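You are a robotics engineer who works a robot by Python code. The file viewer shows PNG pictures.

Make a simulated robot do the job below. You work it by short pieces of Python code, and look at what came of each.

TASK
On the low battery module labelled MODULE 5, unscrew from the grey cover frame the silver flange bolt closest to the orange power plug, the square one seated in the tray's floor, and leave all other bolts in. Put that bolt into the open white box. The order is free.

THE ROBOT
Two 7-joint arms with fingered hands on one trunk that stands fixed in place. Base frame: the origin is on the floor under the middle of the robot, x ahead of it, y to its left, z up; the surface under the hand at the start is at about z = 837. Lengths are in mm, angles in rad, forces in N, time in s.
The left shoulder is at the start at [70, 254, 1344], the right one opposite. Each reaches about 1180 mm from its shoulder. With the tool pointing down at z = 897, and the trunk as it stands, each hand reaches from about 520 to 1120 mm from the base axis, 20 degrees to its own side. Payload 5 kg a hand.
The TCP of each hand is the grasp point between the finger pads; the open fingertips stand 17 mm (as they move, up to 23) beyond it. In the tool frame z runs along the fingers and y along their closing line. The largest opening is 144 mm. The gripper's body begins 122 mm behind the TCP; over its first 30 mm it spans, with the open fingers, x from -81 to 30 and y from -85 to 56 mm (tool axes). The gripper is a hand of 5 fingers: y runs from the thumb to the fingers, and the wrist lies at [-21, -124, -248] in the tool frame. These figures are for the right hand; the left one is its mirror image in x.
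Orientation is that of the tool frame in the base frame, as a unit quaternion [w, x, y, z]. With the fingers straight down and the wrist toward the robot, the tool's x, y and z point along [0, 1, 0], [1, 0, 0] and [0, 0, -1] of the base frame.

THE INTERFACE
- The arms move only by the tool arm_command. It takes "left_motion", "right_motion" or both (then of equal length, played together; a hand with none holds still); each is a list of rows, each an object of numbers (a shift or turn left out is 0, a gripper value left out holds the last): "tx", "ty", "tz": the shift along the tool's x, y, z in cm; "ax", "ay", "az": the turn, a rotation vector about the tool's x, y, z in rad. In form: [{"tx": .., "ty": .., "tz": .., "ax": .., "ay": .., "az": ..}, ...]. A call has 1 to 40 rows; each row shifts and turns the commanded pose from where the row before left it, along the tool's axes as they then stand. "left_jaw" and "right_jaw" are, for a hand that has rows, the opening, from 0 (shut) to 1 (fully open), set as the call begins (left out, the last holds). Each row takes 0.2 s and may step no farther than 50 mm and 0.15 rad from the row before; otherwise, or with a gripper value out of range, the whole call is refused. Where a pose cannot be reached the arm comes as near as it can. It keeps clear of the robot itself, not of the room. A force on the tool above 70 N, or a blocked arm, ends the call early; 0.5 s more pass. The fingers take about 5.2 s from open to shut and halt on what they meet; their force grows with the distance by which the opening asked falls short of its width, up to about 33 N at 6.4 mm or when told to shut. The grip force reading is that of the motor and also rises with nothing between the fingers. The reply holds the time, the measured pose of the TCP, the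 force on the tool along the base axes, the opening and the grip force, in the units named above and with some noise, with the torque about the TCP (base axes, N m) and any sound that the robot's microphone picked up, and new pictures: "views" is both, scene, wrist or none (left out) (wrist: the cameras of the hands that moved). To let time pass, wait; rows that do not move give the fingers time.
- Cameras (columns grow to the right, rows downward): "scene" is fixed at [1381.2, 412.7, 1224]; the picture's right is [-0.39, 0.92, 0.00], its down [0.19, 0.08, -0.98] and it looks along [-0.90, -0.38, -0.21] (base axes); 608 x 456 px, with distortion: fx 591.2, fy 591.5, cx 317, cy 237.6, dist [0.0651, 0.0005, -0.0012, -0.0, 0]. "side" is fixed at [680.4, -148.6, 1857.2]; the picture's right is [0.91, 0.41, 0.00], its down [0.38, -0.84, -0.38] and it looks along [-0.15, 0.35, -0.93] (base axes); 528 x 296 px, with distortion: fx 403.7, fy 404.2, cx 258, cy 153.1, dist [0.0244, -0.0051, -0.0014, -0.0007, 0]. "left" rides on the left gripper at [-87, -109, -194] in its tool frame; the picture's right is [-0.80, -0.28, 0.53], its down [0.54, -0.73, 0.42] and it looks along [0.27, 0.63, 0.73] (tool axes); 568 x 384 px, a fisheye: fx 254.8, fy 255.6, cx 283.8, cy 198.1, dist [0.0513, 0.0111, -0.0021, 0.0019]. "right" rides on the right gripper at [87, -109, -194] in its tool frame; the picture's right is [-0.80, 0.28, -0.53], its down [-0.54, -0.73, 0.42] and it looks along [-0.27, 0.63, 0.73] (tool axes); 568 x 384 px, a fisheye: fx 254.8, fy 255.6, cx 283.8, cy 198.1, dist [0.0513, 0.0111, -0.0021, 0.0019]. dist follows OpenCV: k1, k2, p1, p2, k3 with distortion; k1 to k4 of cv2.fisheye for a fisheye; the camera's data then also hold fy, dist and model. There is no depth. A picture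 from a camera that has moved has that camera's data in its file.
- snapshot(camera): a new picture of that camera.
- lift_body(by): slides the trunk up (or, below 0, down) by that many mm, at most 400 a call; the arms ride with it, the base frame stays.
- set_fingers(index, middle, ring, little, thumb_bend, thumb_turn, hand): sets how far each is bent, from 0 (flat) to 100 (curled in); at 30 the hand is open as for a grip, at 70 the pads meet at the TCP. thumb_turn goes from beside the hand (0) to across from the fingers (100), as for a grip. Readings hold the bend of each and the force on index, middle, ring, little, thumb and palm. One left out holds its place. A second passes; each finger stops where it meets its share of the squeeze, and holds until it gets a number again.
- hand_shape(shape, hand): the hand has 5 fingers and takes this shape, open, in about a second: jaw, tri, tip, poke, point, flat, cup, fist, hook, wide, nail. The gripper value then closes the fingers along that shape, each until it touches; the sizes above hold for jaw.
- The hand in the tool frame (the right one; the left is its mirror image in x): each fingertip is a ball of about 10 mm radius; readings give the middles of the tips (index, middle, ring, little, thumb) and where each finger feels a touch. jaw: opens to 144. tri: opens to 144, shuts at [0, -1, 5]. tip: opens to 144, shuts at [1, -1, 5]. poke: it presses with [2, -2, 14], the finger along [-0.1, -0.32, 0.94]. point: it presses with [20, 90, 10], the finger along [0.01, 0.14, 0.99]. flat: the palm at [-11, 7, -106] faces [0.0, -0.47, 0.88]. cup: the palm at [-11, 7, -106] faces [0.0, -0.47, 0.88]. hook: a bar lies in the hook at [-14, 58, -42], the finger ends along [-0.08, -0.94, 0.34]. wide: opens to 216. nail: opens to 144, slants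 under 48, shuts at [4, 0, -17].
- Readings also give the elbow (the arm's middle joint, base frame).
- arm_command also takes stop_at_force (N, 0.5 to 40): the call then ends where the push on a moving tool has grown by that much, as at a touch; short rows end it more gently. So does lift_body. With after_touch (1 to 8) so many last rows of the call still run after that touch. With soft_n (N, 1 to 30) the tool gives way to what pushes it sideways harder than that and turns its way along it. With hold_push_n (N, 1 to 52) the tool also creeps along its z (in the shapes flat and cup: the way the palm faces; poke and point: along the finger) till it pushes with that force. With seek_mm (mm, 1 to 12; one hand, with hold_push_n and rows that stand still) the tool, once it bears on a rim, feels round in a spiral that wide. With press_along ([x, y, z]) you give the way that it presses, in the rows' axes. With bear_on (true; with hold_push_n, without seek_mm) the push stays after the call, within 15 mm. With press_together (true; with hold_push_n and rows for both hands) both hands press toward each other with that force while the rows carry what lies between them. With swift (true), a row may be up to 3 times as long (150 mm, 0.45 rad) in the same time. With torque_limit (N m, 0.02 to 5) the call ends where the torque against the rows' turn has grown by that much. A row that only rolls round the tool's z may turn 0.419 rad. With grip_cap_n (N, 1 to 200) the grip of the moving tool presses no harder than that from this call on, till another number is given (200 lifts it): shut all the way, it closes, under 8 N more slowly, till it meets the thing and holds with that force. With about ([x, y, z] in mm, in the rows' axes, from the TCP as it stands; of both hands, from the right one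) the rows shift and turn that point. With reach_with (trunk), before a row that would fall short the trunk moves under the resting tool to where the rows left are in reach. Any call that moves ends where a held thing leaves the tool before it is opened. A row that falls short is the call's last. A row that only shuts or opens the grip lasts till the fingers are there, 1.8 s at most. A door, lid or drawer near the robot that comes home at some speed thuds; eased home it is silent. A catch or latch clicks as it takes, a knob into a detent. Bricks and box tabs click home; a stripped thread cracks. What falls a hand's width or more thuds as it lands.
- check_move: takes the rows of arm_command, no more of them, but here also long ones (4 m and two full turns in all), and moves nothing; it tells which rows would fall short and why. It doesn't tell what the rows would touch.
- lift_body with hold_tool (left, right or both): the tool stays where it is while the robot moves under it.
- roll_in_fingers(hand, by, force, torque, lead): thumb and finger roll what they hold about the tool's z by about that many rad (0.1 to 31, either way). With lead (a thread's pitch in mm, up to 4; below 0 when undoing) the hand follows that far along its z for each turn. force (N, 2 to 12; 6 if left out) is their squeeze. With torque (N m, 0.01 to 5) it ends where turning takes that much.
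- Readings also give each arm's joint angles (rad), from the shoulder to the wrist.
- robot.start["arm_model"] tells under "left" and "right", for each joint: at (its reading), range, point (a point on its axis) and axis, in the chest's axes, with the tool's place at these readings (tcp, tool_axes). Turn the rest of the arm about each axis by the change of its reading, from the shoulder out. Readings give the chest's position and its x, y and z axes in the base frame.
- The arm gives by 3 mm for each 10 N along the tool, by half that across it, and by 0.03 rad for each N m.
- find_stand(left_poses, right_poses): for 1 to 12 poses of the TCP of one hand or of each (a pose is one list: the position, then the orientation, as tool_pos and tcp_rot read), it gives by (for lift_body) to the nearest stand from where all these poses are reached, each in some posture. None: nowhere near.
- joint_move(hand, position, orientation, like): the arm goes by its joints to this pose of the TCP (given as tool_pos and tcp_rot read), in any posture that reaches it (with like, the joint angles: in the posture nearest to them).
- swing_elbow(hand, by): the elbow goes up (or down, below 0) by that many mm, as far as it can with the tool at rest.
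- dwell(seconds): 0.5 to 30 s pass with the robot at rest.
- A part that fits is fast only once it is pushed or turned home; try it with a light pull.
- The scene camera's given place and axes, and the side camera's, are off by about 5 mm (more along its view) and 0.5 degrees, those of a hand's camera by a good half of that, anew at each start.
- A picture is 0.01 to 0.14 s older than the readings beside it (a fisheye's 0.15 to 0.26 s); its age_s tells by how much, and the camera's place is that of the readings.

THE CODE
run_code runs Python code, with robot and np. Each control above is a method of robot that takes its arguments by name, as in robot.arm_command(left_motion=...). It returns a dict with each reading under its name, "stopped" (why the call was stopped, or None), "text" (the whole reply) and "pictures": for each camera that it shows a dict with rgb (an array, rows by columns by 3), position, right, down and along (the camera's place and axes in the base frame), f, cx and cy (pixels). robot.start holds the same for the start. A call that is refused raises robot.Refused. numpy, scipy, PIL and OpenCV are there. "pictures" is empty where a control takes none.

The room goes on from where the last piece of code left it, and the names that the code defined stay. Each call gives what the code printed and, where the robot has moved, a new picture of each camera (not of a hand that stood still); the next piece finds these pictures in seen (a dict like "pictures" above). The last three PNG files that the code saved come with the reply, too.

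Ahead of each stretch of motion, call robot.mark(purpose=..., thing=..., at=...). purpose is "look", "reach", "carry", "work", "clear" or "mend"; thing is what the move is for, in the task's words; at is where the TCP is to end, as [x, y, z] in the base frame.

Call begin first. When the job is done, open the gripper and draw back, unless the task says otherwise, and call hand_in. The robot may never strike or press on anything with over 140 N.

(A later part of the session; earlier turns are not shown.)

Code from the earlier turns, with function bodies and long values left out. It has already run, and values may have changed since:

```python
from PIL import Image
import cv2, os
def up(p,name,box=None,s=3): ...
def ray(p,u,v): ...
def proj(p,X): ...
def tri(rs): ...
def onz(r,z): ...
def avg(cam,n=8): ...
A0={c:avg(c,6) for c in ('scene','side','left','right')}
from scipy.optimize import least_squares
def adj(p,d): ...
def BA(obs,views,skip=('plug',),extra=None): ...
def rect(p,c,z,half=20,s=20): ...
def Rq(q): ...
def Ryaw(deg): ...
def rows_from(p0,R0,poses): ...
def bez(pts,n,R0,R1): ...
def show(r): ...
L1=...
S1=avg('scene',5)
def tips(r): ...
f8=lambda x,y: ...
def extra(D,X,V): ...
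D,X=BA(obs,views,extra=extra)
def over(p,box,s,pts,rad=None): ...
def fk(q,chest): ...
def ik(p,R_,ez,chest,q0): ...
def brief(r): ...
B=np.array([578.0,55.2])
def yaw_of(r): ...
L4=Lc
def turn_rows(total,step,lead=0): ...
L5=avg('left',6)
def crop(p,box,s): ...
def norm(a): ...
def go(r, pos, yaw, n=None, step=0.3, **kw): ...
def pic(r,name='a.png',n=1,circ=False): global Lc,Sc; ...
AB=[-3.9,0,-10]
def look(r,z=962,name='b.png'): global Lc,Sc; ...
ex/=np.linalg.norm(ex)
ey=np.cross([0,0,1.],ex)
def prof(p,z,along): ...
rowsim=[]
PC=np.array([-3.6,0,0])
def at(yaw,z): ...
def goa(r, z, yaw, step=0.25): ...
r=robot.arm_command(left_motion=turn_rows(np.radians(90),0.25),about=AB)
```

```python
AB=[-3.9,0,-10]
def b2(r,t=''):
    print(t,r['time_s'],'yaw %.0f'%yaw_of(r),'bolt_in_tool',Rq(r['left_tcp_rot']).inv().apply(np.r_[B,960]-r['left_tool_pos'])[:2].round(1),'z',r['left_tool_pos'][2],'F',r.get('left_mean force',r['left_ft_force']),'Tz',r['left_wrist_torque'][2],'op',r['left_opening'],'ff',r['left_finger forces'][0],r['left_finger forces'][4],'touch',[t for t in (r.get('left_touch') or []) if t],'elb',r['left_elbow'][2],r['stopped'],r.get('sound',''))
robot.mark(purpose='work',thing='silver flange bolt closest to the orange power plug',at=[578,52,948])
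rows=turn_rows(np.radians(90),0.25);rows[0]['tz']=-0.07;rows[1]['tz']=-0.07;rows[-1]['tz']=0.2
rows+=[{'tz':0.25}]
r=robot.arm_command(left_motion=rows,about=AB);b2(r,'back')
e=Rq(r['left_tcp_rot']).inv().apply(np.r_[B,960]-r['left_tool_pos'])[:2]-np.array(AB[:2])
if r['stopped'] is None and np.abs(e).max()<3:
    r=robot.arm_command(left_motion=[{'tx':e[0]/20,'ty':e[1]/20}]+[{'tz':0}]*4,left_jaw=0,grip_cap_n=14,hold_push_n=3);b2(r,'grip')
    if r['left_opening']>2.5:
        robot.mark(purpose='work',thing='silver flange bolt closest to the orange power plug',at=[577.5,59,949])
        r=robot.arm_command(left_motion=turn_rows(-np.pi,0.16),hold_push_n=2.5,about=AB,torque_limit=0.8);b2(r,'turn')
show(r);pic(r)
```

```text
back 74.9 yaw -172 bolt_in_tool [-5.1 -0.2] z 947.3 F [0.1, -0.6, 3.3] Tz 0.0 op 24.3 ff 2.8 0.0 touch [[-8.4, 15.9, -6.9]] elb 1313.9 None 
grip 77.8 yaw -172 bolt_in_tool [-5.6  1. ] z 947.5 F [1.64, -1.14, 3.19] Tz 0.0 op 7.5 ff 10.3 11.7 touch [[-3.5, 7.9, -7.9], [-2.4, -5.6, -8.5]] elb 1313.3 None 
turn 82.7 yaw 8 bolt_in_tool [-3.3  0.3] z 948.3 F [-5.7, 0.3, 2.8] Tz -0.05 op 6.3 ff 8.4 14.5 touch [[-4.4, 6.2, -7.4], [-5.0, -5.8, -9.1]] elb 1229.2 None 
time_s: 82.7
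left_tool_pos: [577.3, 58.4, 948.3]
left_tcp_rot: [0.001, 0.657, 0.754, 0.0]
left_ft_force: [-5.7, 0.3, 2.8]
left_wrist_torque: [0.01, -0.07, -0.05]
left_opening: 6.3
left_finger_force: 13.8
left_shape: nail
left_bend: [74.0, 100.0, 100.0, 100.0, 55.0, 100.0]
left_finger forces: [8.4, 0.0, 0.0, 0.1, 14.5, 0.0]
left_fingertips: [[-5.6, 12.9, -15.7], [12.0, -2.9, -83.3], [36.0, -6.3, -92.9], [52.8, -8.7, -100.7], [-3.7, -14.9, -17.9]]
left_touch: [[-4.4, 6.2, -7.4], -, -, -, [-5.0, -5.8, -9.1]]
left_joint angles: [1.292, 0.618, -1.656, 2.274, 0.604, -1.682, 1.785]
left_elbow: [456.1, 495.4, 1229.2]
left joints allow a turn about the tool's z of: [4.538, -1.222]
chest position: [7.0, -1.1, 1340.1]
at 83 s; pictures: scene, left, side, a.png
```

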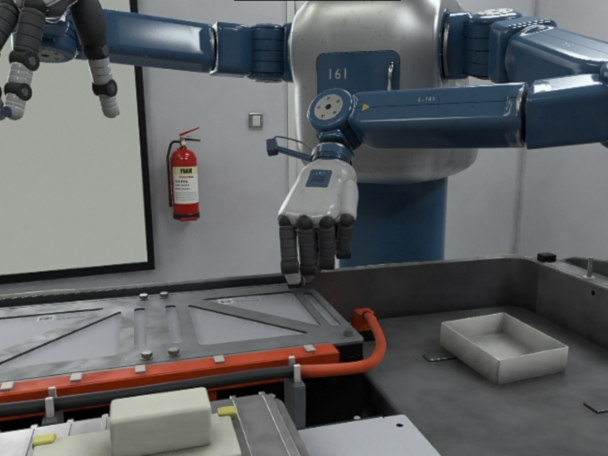

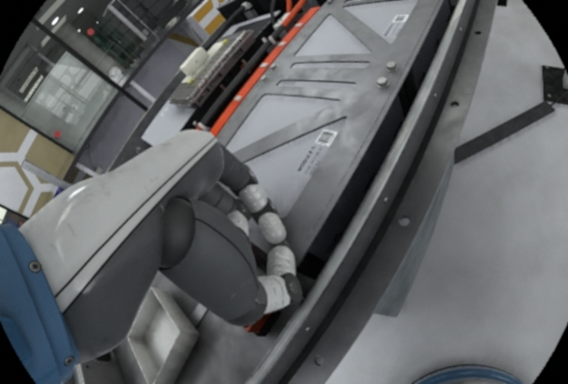

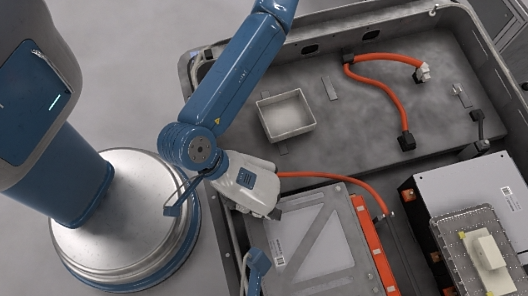

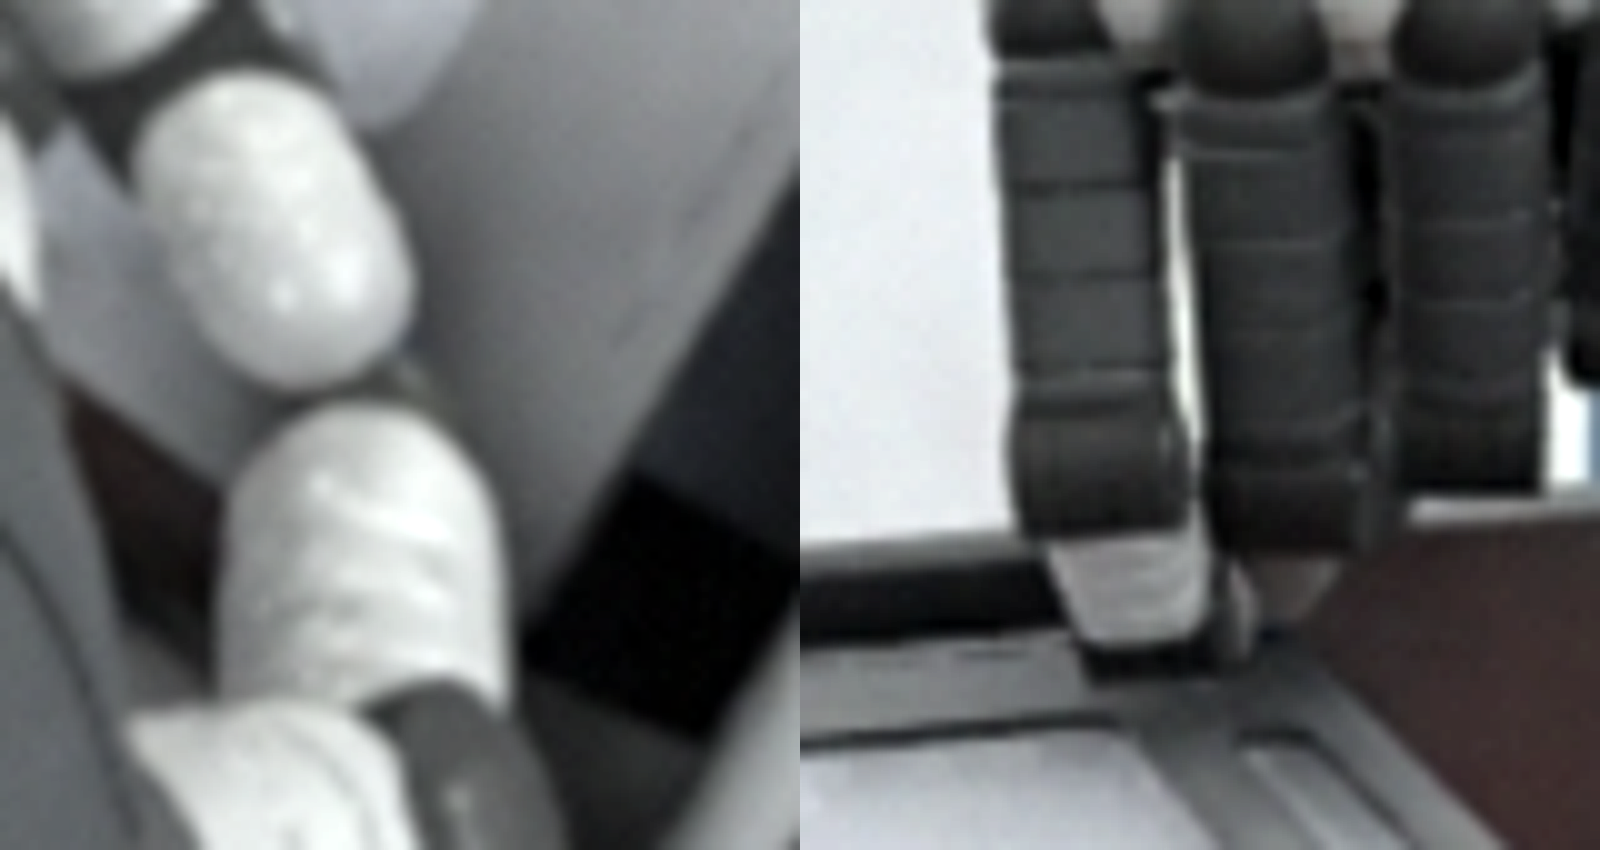

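```python
B=np.array([578.1,53.8]);NAME='silver flange bolt closest to the orange power plug'
def err(r): return Rq(r['left_tcp_rot']).inv().apply(np.r_[B,960]-r['left_tool_pos'])[:2]-np.array(AB[:2])
def pull(mm=3.5):
    r=robot.arm_command(left_motion=[{'tz':-mm/20}]*2+[{'tz':0}]*2);b2(r,'pull');return r
def back(r,deg,ztarget,up=1.0):
    rows=[{'tz':0}]+turn_rows(np.radians(deg),0.28)
    rows[1]['tz']=-up/10;dn=r['left_tool_pos'][2]+up-ztarget
    rows[-2]['tz']=dn/20;rows[-1]['tz']=dn/20
    r=robot.arm_command(left_motion=rows,left_jaw=0.15,about=AB);b2(r,'back');return r
robot.mark(purpose='work',thing=NAME,at=[577.5,58,951])
r=pull();pic(r)
```

```text
pull 83.5 yaw 8 bolt_in_tool [-4.8  0.3] z 948.7 F [-4.46, 0.04, -2.21] Tz -0.04 op 6.2 ff 7.2 11.8 touch [[-4.9, 6.2, -8.4], [-5.3, -6.1, -8.1]] elb 1226.4 None
at 84 s; pictures: scene, side, a.png
```

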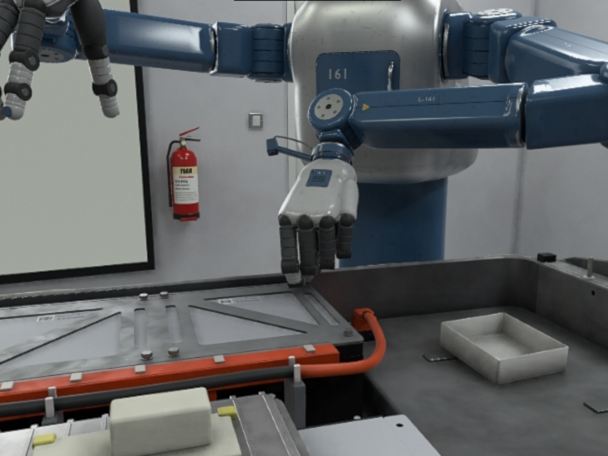

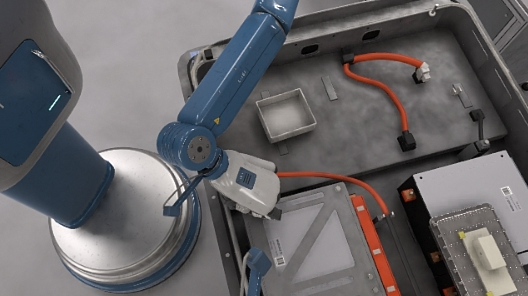

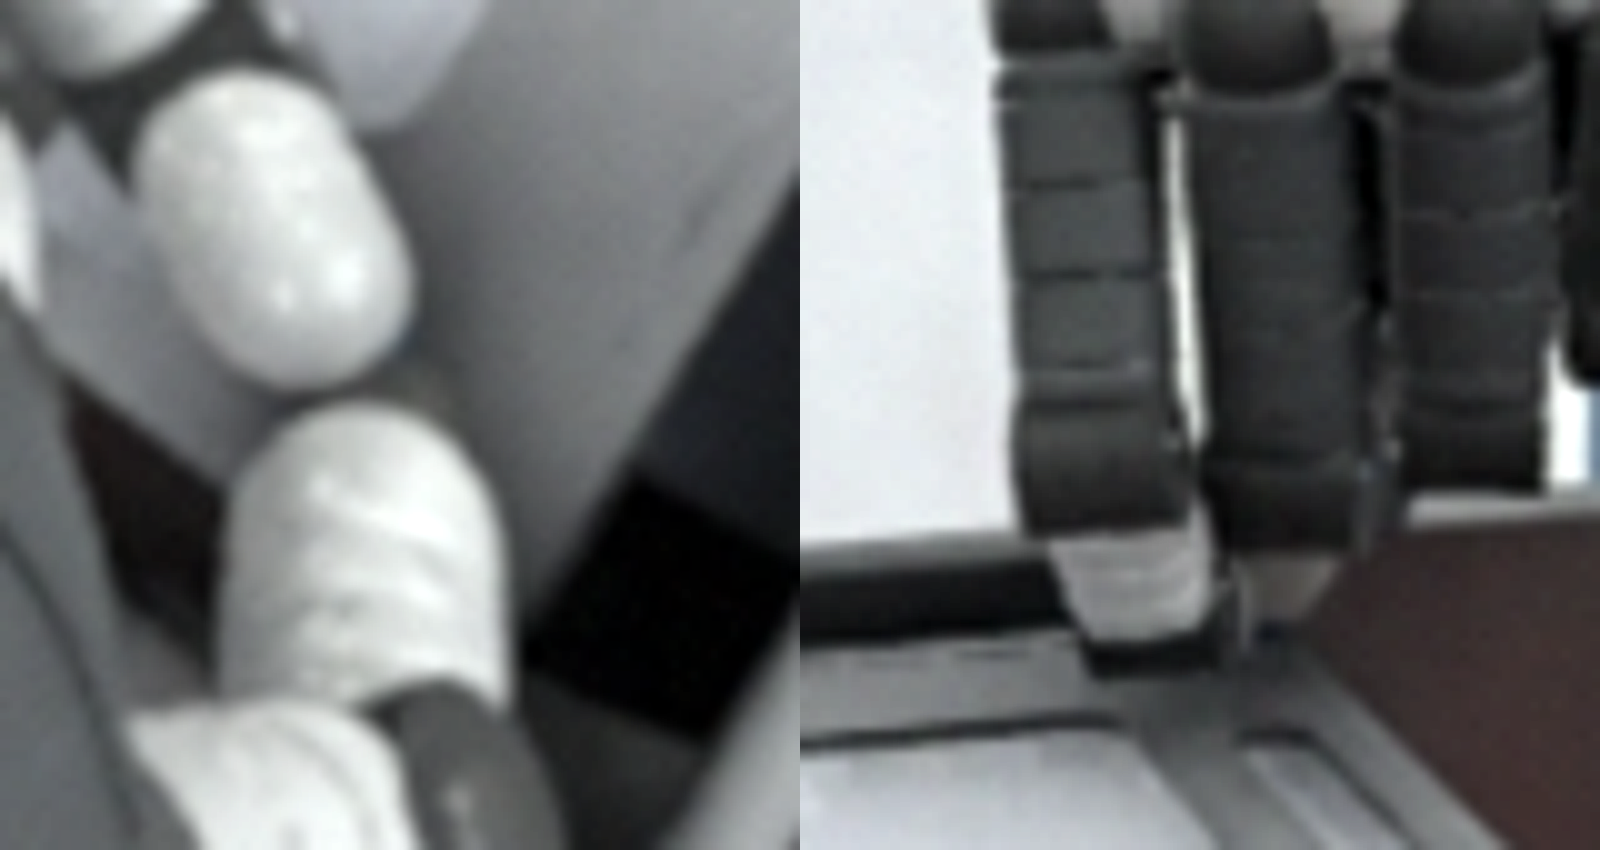

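```python
def back(r,deg,up=2.0,dn=4.0):
    rows=[{'tz':0}]+turn_rows(np.radians(deg),0.28)
    rows[1]['tz']=rows[2]['tz']=-up/20
    rows[-2]['tz']=rows[-1]['tz']=dn/20
    r=robot.arm_command(left_motion=rows,left_jaw=0.15,about=AB);b2(r,'back');return r
def grip(r,push=2.5,dz=0,cap=14):
    e=np.clip(err(r)*0.6,-1.5,1.5)
    kw={'hold_push_n':push} if push else {}
    r=robot.arm_command(left_motion=[{'tx':e[0]/10,'ty':e[1]/10,'tz':dz/10},{'tz':0},{'tz':0}],left_jaw=0,grip_cap_n=cap,**kw);b2(r,'grip');return r
turned=270
robot.mark(purpose='work',thing=NAME,at=[578.5,50,948])
r=back(r,180)
if r['stopped'] is None and np.abs(err(r)).max()<3.5:
    look(r,962.7)
    r=grip(r)
    if r['left_opening']>2.5 and min(r['left_finger forces'][0],r['left_finger forces'][4])>4:
        robot.mark(purpose='work',thing=NAME,at=[577.5,58,949])
        r=robot.arm_command(left_motion=turn_rows(-np.pi,0.18),hold_push_n=2,about=AB,torque_limit=0.8);b2(r,'turn');turned+=180
        r=pull()
pic(r)
```

```text
Traceback (most recent call last):
  File "code29", line 13, in <module>
    r=back(r,180)
  File "code29", line 6, in back
    r=robot.arm_command(left_motion=rows,left_jaw=0.15,about=AB);b2(r,'back');return r
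Refused: row 14 steps farther than a row can; nothing moved
at 84 s; pictures: scene, side
```

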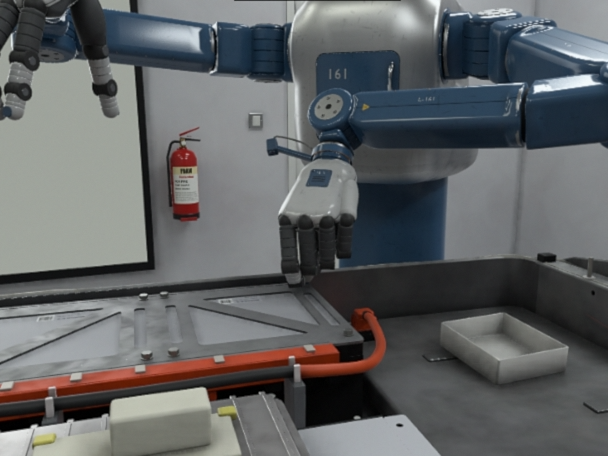

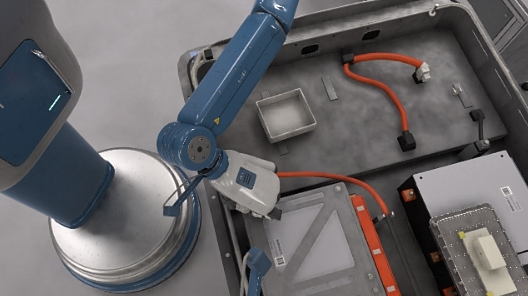

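```python
def back(r,deg,up=2.0,dn=4.0):
    tot=np.radians(deg);mid=tot-2*(0.06+0.145);n=int(np.ceil(mid/0.28))
    rows=[{'tz':0},{'az':0.06,'tz':-up/20},{'az':0.145,'tz':-up/20}]+[{'az':mid/n}]*n+[{'az':0.145,'tz':dn/20},{'az':0.06,'tz':dn/20}]
    r=robot.arm_command(left_motion=rows,left_jaw=0.15,about=AB);b2(r,'back');return r
robot.mark(purpose='work',thing=NAME,at=[578.5,50,948])
r=back(r,180)
if r['stopped'] is None and np.abs(err(r)).max()<3.5:
    look(r,962.7)
    r=grip(r)
    if r['left_opening']>2.5 and min(r['left_finger forces'][0],r['left_finger forces'][4])>4:
        robot.mark(purpose='work',thing=NAME,at=[577.5,58,949])
        r=robot.arm_command(left_motion=turn_rows(-np.pi,0.18),hold_push_n=2,about=AB,torque_limit=0.8);b2(r,'turn');turned+=180
        r=pull()
pic(r)
```

```text
back 89.6 yaw -172 bolt_in_tool [-2.6  0.7] z 947.6 F [-0.2, -0.9, 1.4] Tz 0.02 op 21.8 ff 1.8 0.0 touch [[-9.5, 14.1, -4.9]] elb 1270.0 None 
grip 92.2 yaw -172 bolt_in_tool [-2.7  0.9] z 947.8 F [1.65, 0.18, 3.88] Tz 0.01 op 7.4 ff 9.8 11.3 touch [[-2.7, 7.1, -8.5], [-2.8, -4.5, -8.1]] elb 1269.5 None 
turn 96.6 yaw 8 bolt_in_tool [-4.5  1.9] z 948.2 F [-4.6, -1.0, 4.3] Tz -0.01 op 8.1 ff 8.9 13.5 touch [[-4.4, 5.9, -10.3], [-4.1, -6.3, -8.9]] elb 1162.2 None 
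pull 97.4 yaw 8 bolt_in_tool [-4.1  0.2] z 948.0 F [-3.42, -1.18, -2.01] Tz -0.01 op 7.5 ff 7.7 11.5 touch [[-3.9, 5.2, -9.0], [-3.8, -6.8, -7.7]] elb 1163.6 None
at 97 s; pictures: scene, side, b.png, a.png
```

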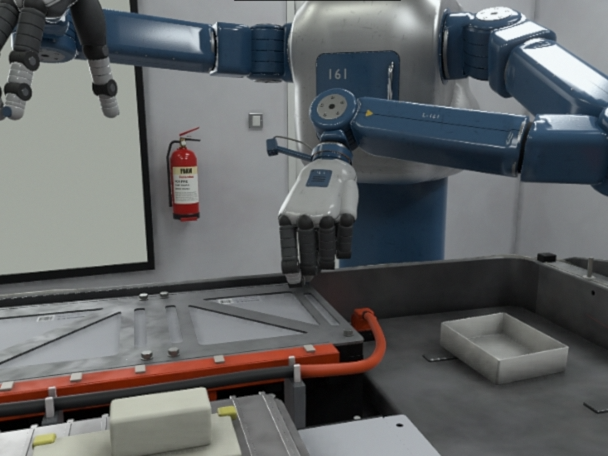

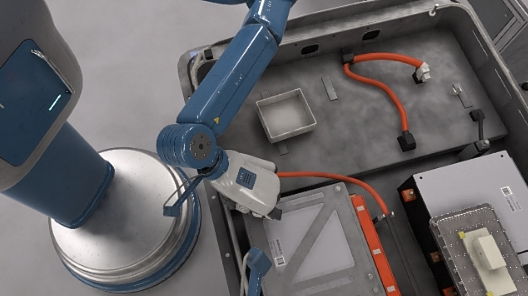

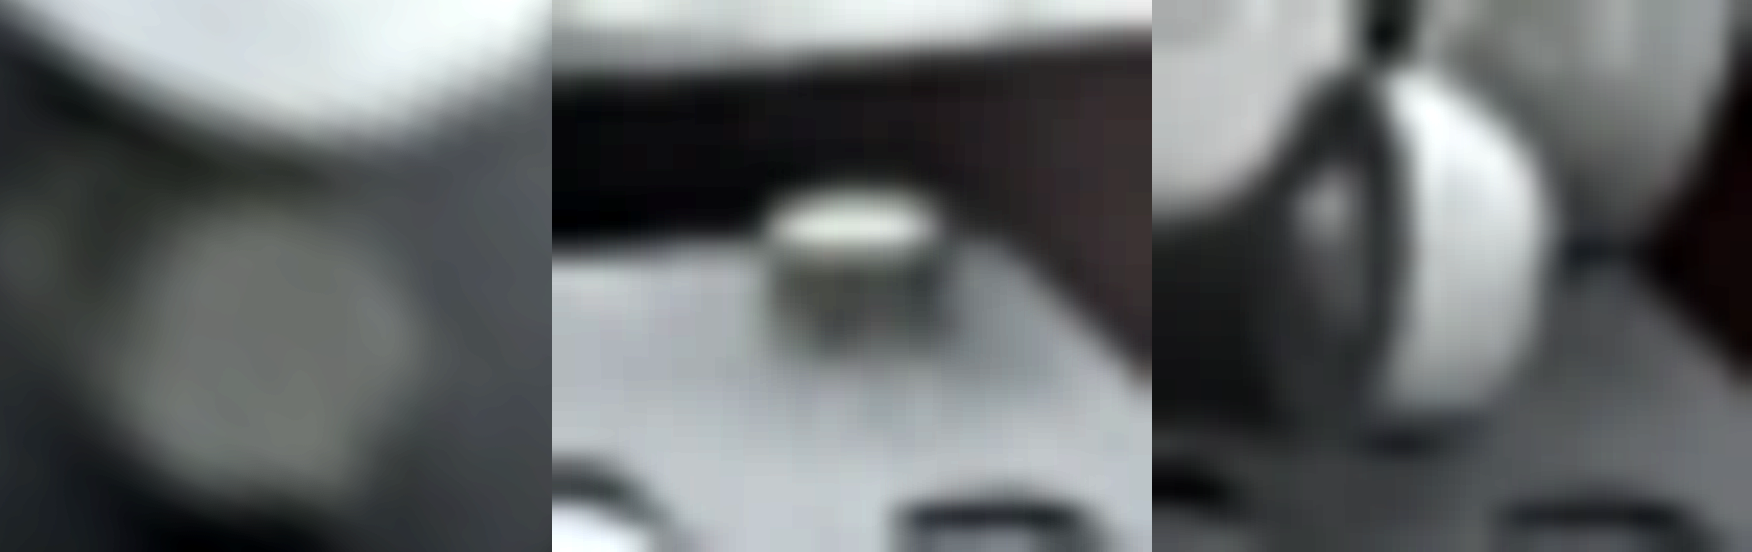

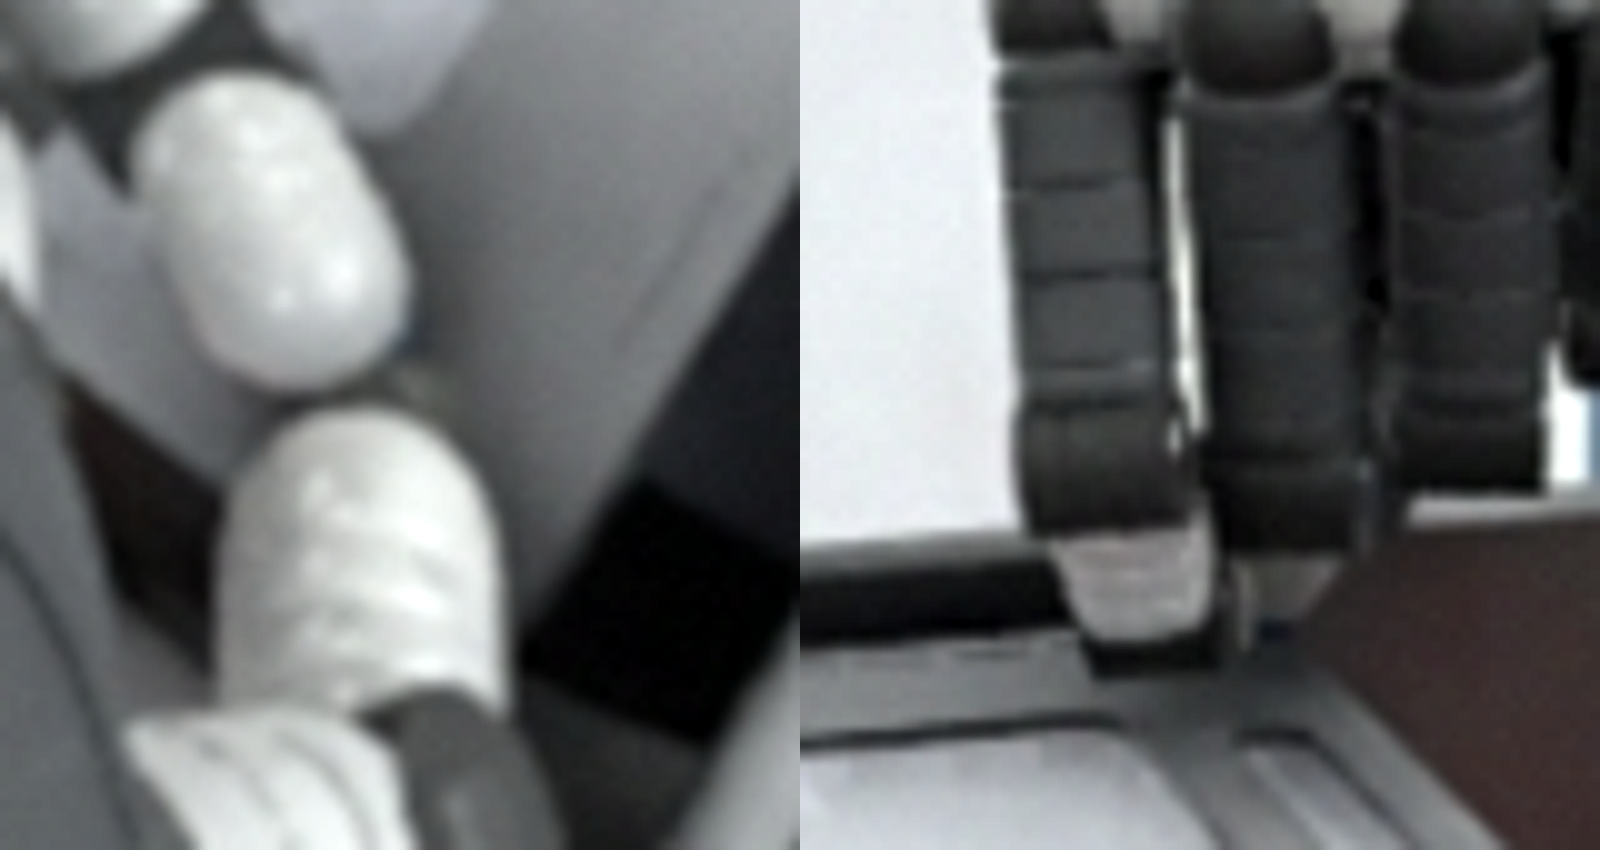

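```python
q1=np.array(r['left_joint angles']);ch=np.array(r['chest position']);print(q1,ch)
def ikmin(p,R_,chest,q0):
    def f(q):
        a,b,c=fk(q,chest);return np.r_[a-p,300*(b.inv()*R_).as_rotvec(),2*(q-q0)]
    s=least_squares(f,q0);return s.x,fk(s.x,chest)[2][3]
for dz in(120,220,300):
    q=q1
    for z in np.linspace(0,dz,6): q,e=ikmin(at(8,950),Ryaw(8),ch+[0,0,z],q)
    qs=q;print('dz',dz,e.round(),q.round(2))
    for ys in(np.arange(18,80,10),np.arange(-2,-300,-10)):
        q=qs
        for y in ys:
            q,e=ikmin(at(y,950),Ryaw(y),ch+[0,0,dz],q)
            if (y-8)%30==0: print('  ',y,e.round(),q.round(2))
```

```text
[ 1.103  0.614 -1.461  2.278  0.515 -1.773  1.651] [   7.5   -2.3 1339.9]
dz 120 [ 404.  490. 1235.] [ 0.98  0.61 -1.58  2.12  0.33 -1.6   1.67]
   38 [ 409.  427. 1188.] [ 0.89  0.46 -1.46  2.02  0.36 -1.98  2.03]
   68 [ 397.  363. 1143.] [ 0.78  0.31 -1.29  1.86  0.4  -2.26  2.36]
   -22 [ 393.  541. 1283.] [ 1.08  0.74 -1.67  2.13  0.41 -1.15  1.25]
   -52 [ 403.  559. 1342.] [ 1.26  0.79 -1.82  2.05  0.72 -0.71  0.69]
   -82 [ 432.  539. 1386.] [ 1.4   0.73 -1.96  1.9   1.49 -0.52 -0.33]
   -112 [ 445.  511. 1352.] [ 1.31  0.66 -1.79  1.72  1.92 -0.86 -1.15]
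   -142 [ 475.  457. 1344.] [ 1.31  0.53 -1.77  1.56  2.02 -1.2  -1.62]
   -172 [ 501.  398. 1348.] [ 1.33  0.39 -1.8   1.46  1.99 -1.47 -2.01]
   -202 [ 517.  350. 1360.] [ 1.37  0.28 -1.87  1.45  1.88 -1.65 -2.37]
   -232 [ 526.  319. 1379.] [ 1.42  0.22 -1.96  1.54  1.71 -1.74 -2.71]
   -262 [ 532.  306. 1405.] [ 1.49  0.18 -2.06  1.69  1.49 -1.73 -3.03]
   -292 [ 535.  308. 1438.] [ 1.56  0.18 -2.17  1.86  1.24 -1.63 -3.32]
dz 220 [ 385.  478. 1297.] [ 0.88  0.58 -1.65  1.96  0.2  -1.46  1.71]
   38 [ 380.  419. 1251.] [ 0.78  0.44 -1.52  1.87  0.24 -1.82  2.04]
   68 [ 366.  357. 1213.] [ 0.69  0.3  -1.34  1.71  0.3  -2.09  2.35]
   -22 [ 390.  521. 1349.] [ 1.01  0.69 -1.78  1.97  0.26 -1.02  1.34]
   -52 [ 424.  525. 1422.] [ 1.24  0.69 -2.01  1.89  0.5  -0.55  0.89]
   -82 [ 508.  417. 1553.] [ 1.62  0.41 -2.55  1.74  0.68  0.03  0.7 ]
   -112 [ 535.  303. 1591.] [ 1.71  0.14 -2.79  1.56  0.47  0.48  0.7 ]
   -142 [ 537.  228. 1586.] [ 1.7  -0.03 -2.86  1.4   0.24  0.79  0.58]
   -172 [ 531.  165. 1577.] [ 1.68 -0.17 -2.9   1.3   0.02  0.99  0.38]
   -202 [ 516.  108. 1578.] [ 1.69 -0.29 -2.94  1.29 -0.2   1.06  0.15]
   -232 [ 495.   55. 1592.] [ 1.73 -0.42 -2.97  1.38 -0.44  1.   -0.07]
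   -262 [ 464.    2. 1612.] [ 1.79 -0.55 -3.01  1.53 -0.7   0.82 -0.22]
   -292 [ 412.  -64. 1621.] [ 1.85 -0.74 -3.13  1.71 -1.02  0.52 -0.24]
dz 300 [ 371.  460. 1348.] [ 0.81  0.54 -1.7   1.8   0.12 -1.34  1.75]
   38 [ 360.  404. 1305.] [ 0.71  0.41 -1.55  1.71  0.17 -1.69  2.06]
   68 [ 346.  343. 1272.] [ 0.63  0.27 -1.37  1.55  0.23 -1.94  2.36]
   -22 [ 387.  498. 1399.] [ 0.95  0.63 -1.84  1.81  0.15 -0.91  1.42]
   -52 [ 434.  493. 1470.] [ 1.18  0.61 -2.1   1.73  0.31 -0.45  1.07]
   -82 [ 502.  412. 1555.] [ 1.44  0.4  -2.48  1.58  0.34  0.05  0.95]
   -112 [ 528.  330. 1579.] [ 1.5   0.2  -2.66  1.4   0.17  0.46  0.87]
   -142 [ 534.  261. 1573.] [ 1.5   0.05 -2.73  1.23 -0.03  0.79  0.71]
   -172 [ 530.  198. 1565.] [ 1.48 -0.09 -2.78  1.12 -0.22  1.01  0.49]
   -202 [ 520.  142. 1567.] [ 1.48 -0.21 -2.83  1.11 -0.43  1.1   0.25]
   -232 [ 507.   92. 1584.] [ 1.52 -0.33 -2.89  1.2  -0.66  1.05  0.04]
   -262 [ 489.   43. 1608.] [ 1.58 -0.45 -2.97  1.37 -0.92  0.9  -0.11]
   -292 [ 456.  -15. 1627.] [ 1.63 -0.6  -3.11  1.55 -1.27  0.67 -0.11]
at 97 s; pictures: none, as the robot has not moved
```

```python
robot.mark(purpose='work',thing=NAME,at=[576.5,50,949])
r=robot.arm_command(left_motion=[{'tz':0},{'tz':-0.2,'az':0.03},{'tz':-0.2,'az':0.03}],left_jaw=0.15,about=AB);b2(r,'open')
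r=robot.lift_body(by=150,hold_tool='left');b2(r,'lift');print(r['left_joint angles'],r['left_elbow'],r['chest position'])
def back_rows(deg,up,dn):
    tot=np.radians(deg);mid=tot-2*(0.06+0.145);n=int(np.ceil(mid/0.28))
    return [{'az':0.06,'tz':-up/20},{'az':0.145,'tz':-up/20}]+[{'az':mid/n}]*n+[{'az':0.145,'tz':dn/20},{'az':0.06,'tz':dn/20}]
rows=back_rows(yaw_of(r)+202,0,r['left_tool_pos'][2]-949.5)
ck=robot.check_move(left_motion=rows+turn_rows(-np.radians(240),0.25))['text'];print(ck)
if 'every row is in reach' in ck and r['stopped'] is None and np.abs(err(r)).max()<3.5:
    r=robot.arm_command(left_motion=rows,about=AB);b2(r,'back');print(r['left_joint angles'],r['left_elbow'])
look(r,963.2);pic(r)
```

```text
open 99.9 yaw 4 bolt_in_tool [-4.9 -1.5] z 954.3 F [0.2, 0.3, -0.6] Tz 0.02 op 22.0 ff 0.0 0.0 touch [] elb 1166.9 None 
lift 102.5 yaw 4 bolt_in_tool [-5.1 -1.3] z 954.1 F [-0.5, -0.8, 0.7] Tz -0.03 op 22.0 ff 0.0 0.0 touch [] elb 1255.2 None 
[0.955, 0.62, -1.607, 2.108, 0.286, -1.536, 1.635] [395.5, 498.7, 1255.2] [7.5, -0.4, 1487.9]
every row is in reach
left fingertips at the last pose, as now bent (base frame): [[597.0, 69.0, 965.0], [565.0, 64.0, 1017.0], [548.0, 80.0, 1027.0], [537.0, 91.0, 1037.0], [562.0, 42.0, 967.0]]
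back 106.6 yaw 158 bolt_in_tool [-3.6 -1.7] z 948.9 F [-0.4, 0.3, 0.0] Tz -0.03 op 22.0 ff 0.0 0.1 touch [] elb 1377.8 None 
[1.346, 0.272, -1.897, 1.44, 1.861, -1.621, -2.379] [515.3, 347.9, 1377.8]
at 107 s; pictures: scene, right, left, side, b.png, a.png
```

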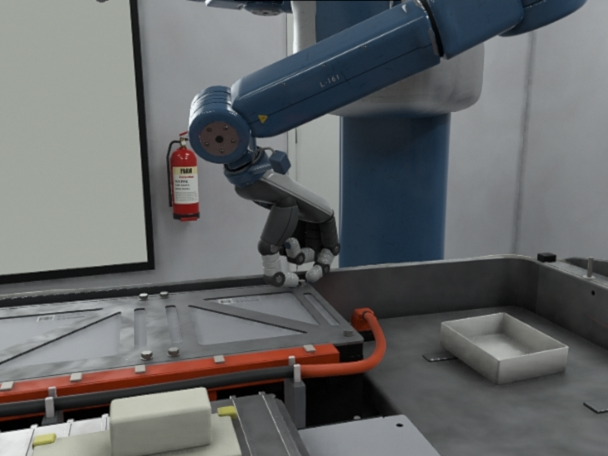

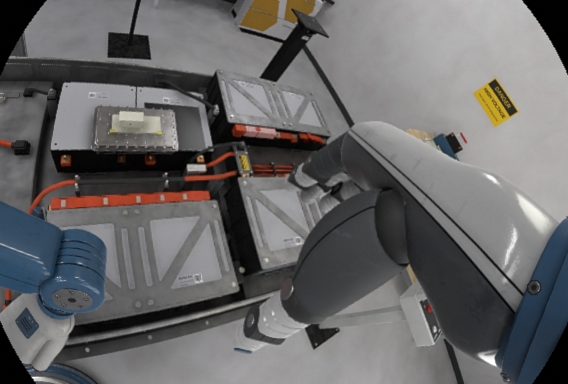

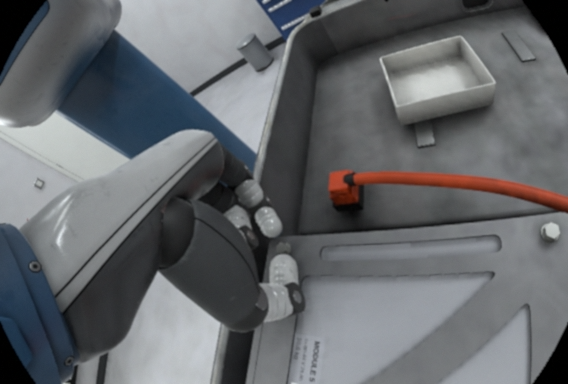

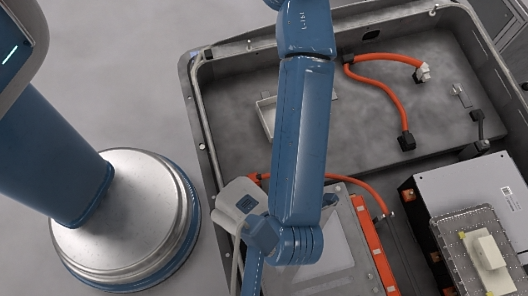

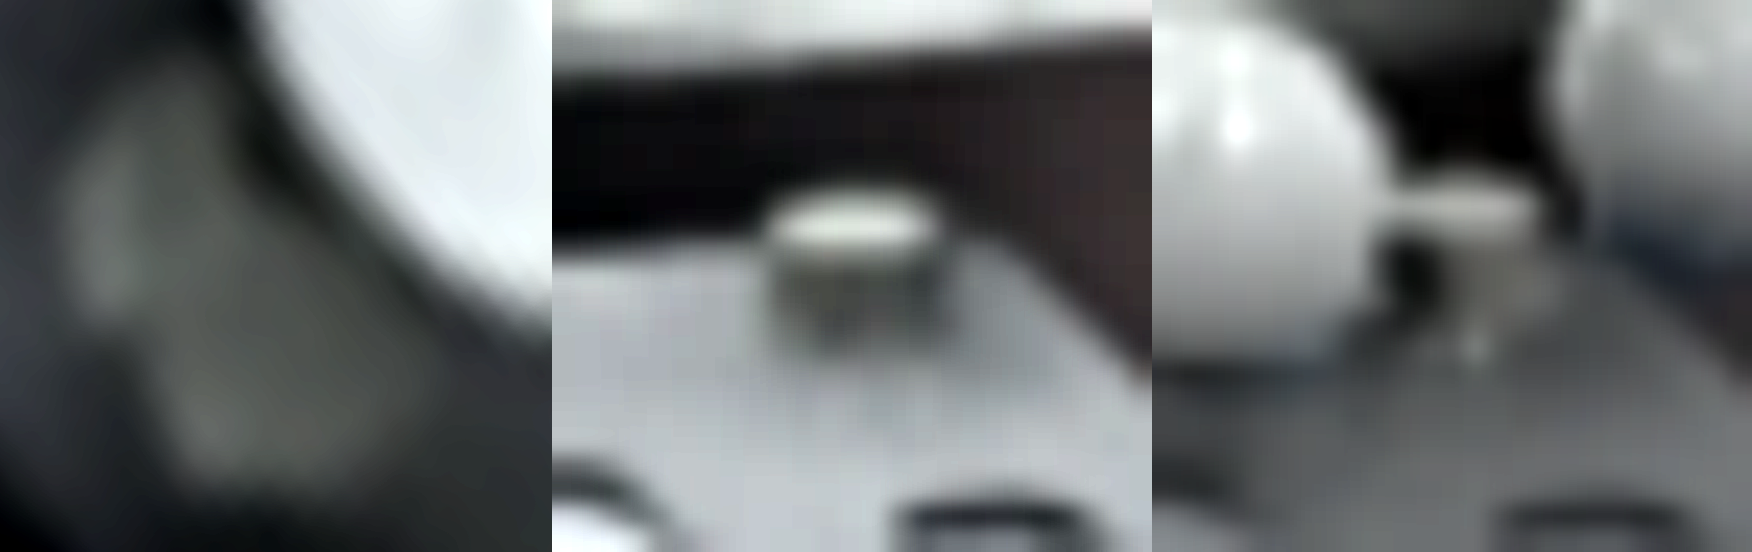

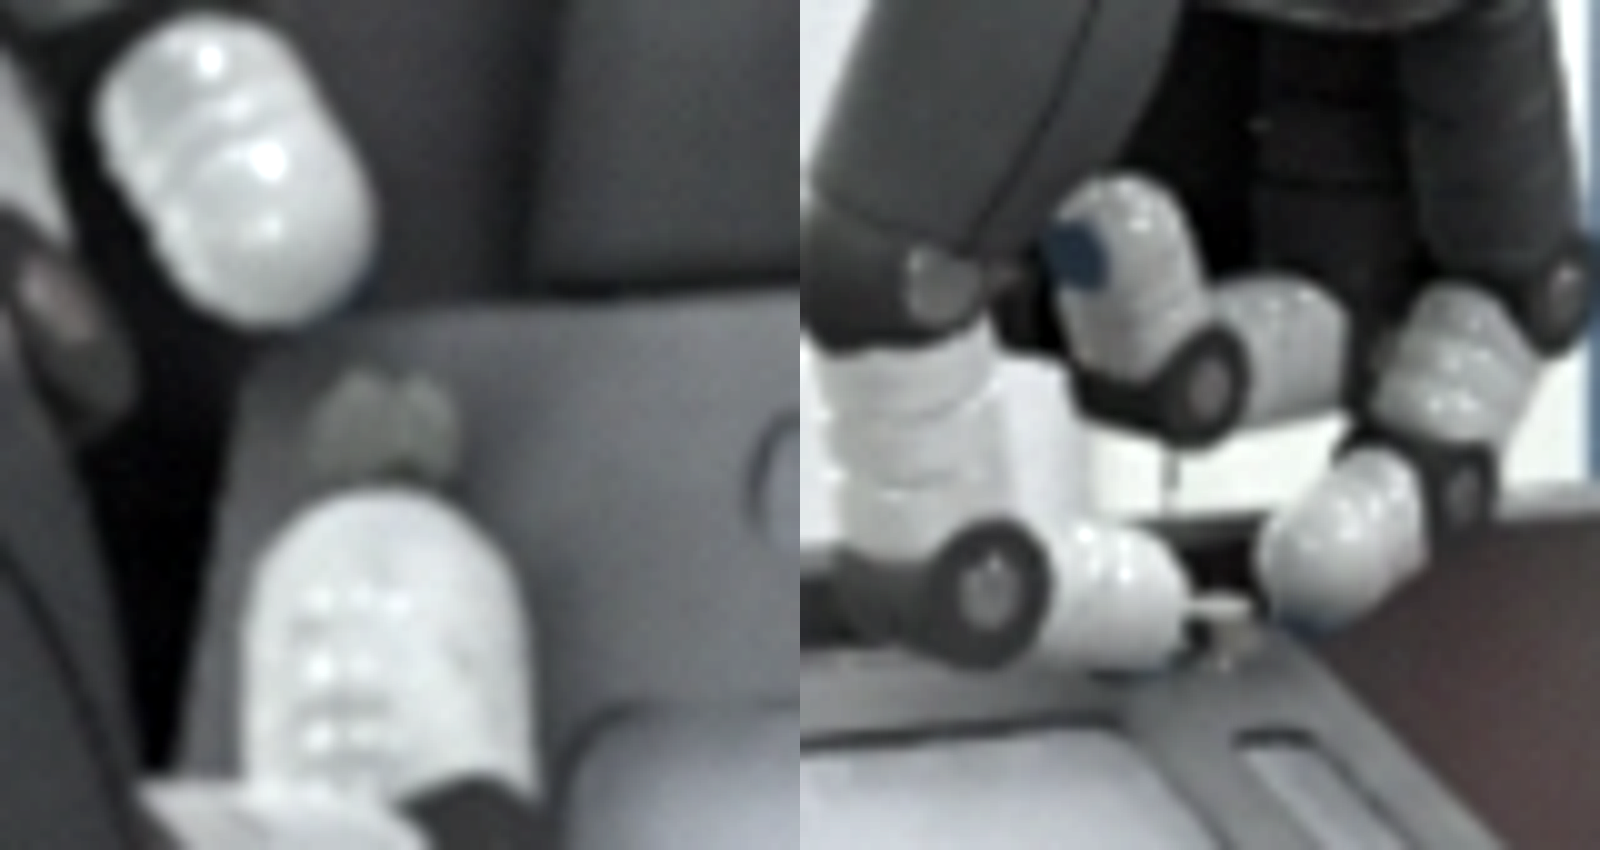

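```python
def turn(deg,push=None,rise=None):
    tot=np.radians(deg);mid=tot-2*(0.06+0.13);n=int(np.ceil(mid/0.2))
    a=[0.06,0.13]+[mid/n]*n+[0.13,0.06]
    rise=deg/360 if rise is None else rise
    rows=[{'az':-x,'tz':-x/tot*rise/10} for x in a]
    kw={'hold_push_n':push} if push else {}
    r=robot.arm_command(left_motion=rows,about=AB,torque_limit=0.8,**kw);b2(r,'turn');return r
def good(r): return r['left_opening']>2.5 and min(r['left_finger forces'][0],r['left_finger forces'][4])>3
robot.mark(purpose='work',thing=NAME,at=[575.5,57,950])
r=grip(r,push=None)
if good(r):
    r=turn(240);turned+=240;print(r['left_joint angles'])
    if good(r): r=pull(2.5)
pic(r)
```

```text
grip 107.6 yaw 158 bolt_in_tool [-4.2  0.7] z 947.9 F [-0.47, 0.01, 0.25] Tz -0.02 op 8.2 ff 0.5 1.0 touch [[-5.1, 6.4, -13.6], [-1.9, -5.1, -13.4]] elb 1377.1 None
at 108 s; pictures: scene, left, side, a.png
```

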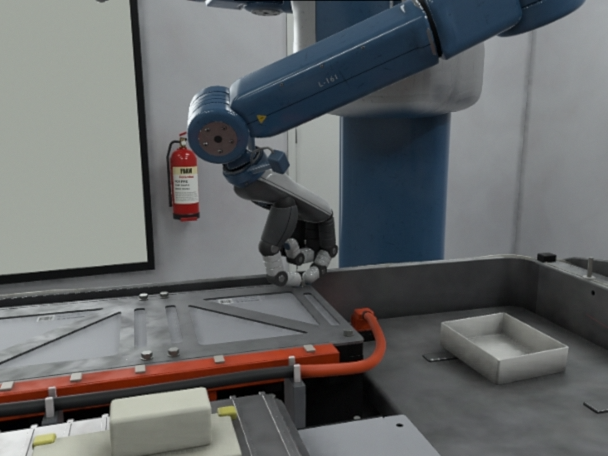

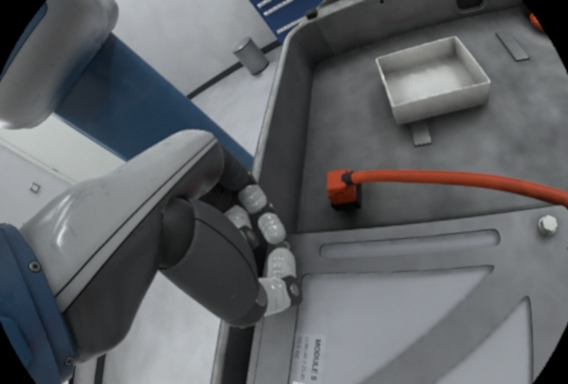

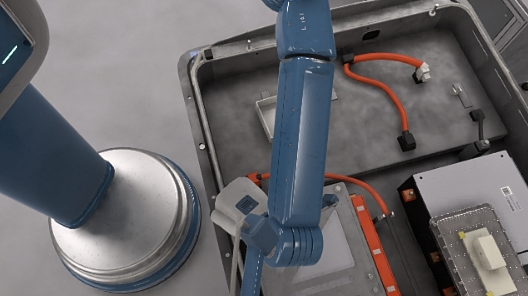

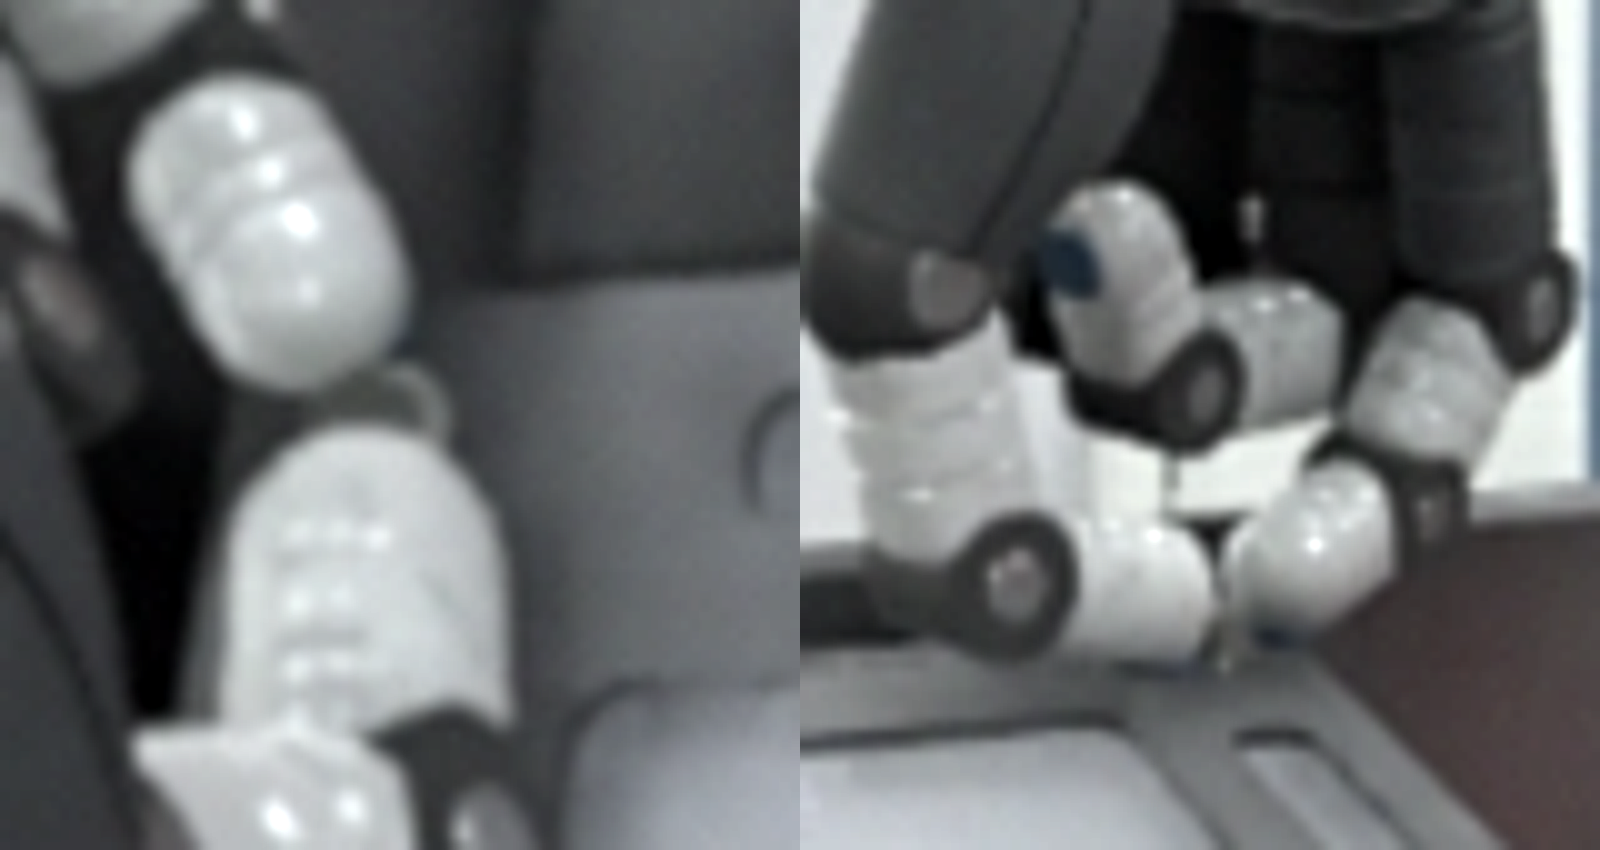

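```python
r=robot.arm_command(left_motion=[{'tz':0}]*2);b2(r,'grip')
if good(r):
    r=turn(240);turned+=240;print(r['left_joint angles'])
    if good(r): r=pull(2.5)
pic(r)
```

```text
grip 108.5 yaw 158 bolt_in_tool [-4.2  0.4] z 948.4 F [-0.78, 0.17, 1.23] Tz -0.02 op 5.9 ff 11.2 9.7 touch [[-2.8, 6.5, -8.4], [-0.9, -5.5, -9.6]] elb 1377.1 None 
turn 113.7 yaw 38 bolt_in_tool [-5.9 -1.2] z 950.9 F [-6.5, 1.3, 5.0] Tz -0.02 op 5.1 ff 10.0 14.6 touch [[-2.7, 3.7, -8.6], [-4.9, -6.1, -9.0]] elb 1168.2 None 
[0.73, 0.44, -1.351, 2.002, 0.192, -1.983, 1.915]
pull 114.7 yaw 38 bolt_in_tool [-5.8 -1.3] z 951.2 F [-5.87, 0.18, 0.72] Tz -0.04 op 4.7 ff 7.5 12.4 touch [[-3.2, 4.5, -8.9], [-3.9, -6.2, -8.9]] elb 1168.2 None
at 115 s; pictures: scene, left, side, a.png
```

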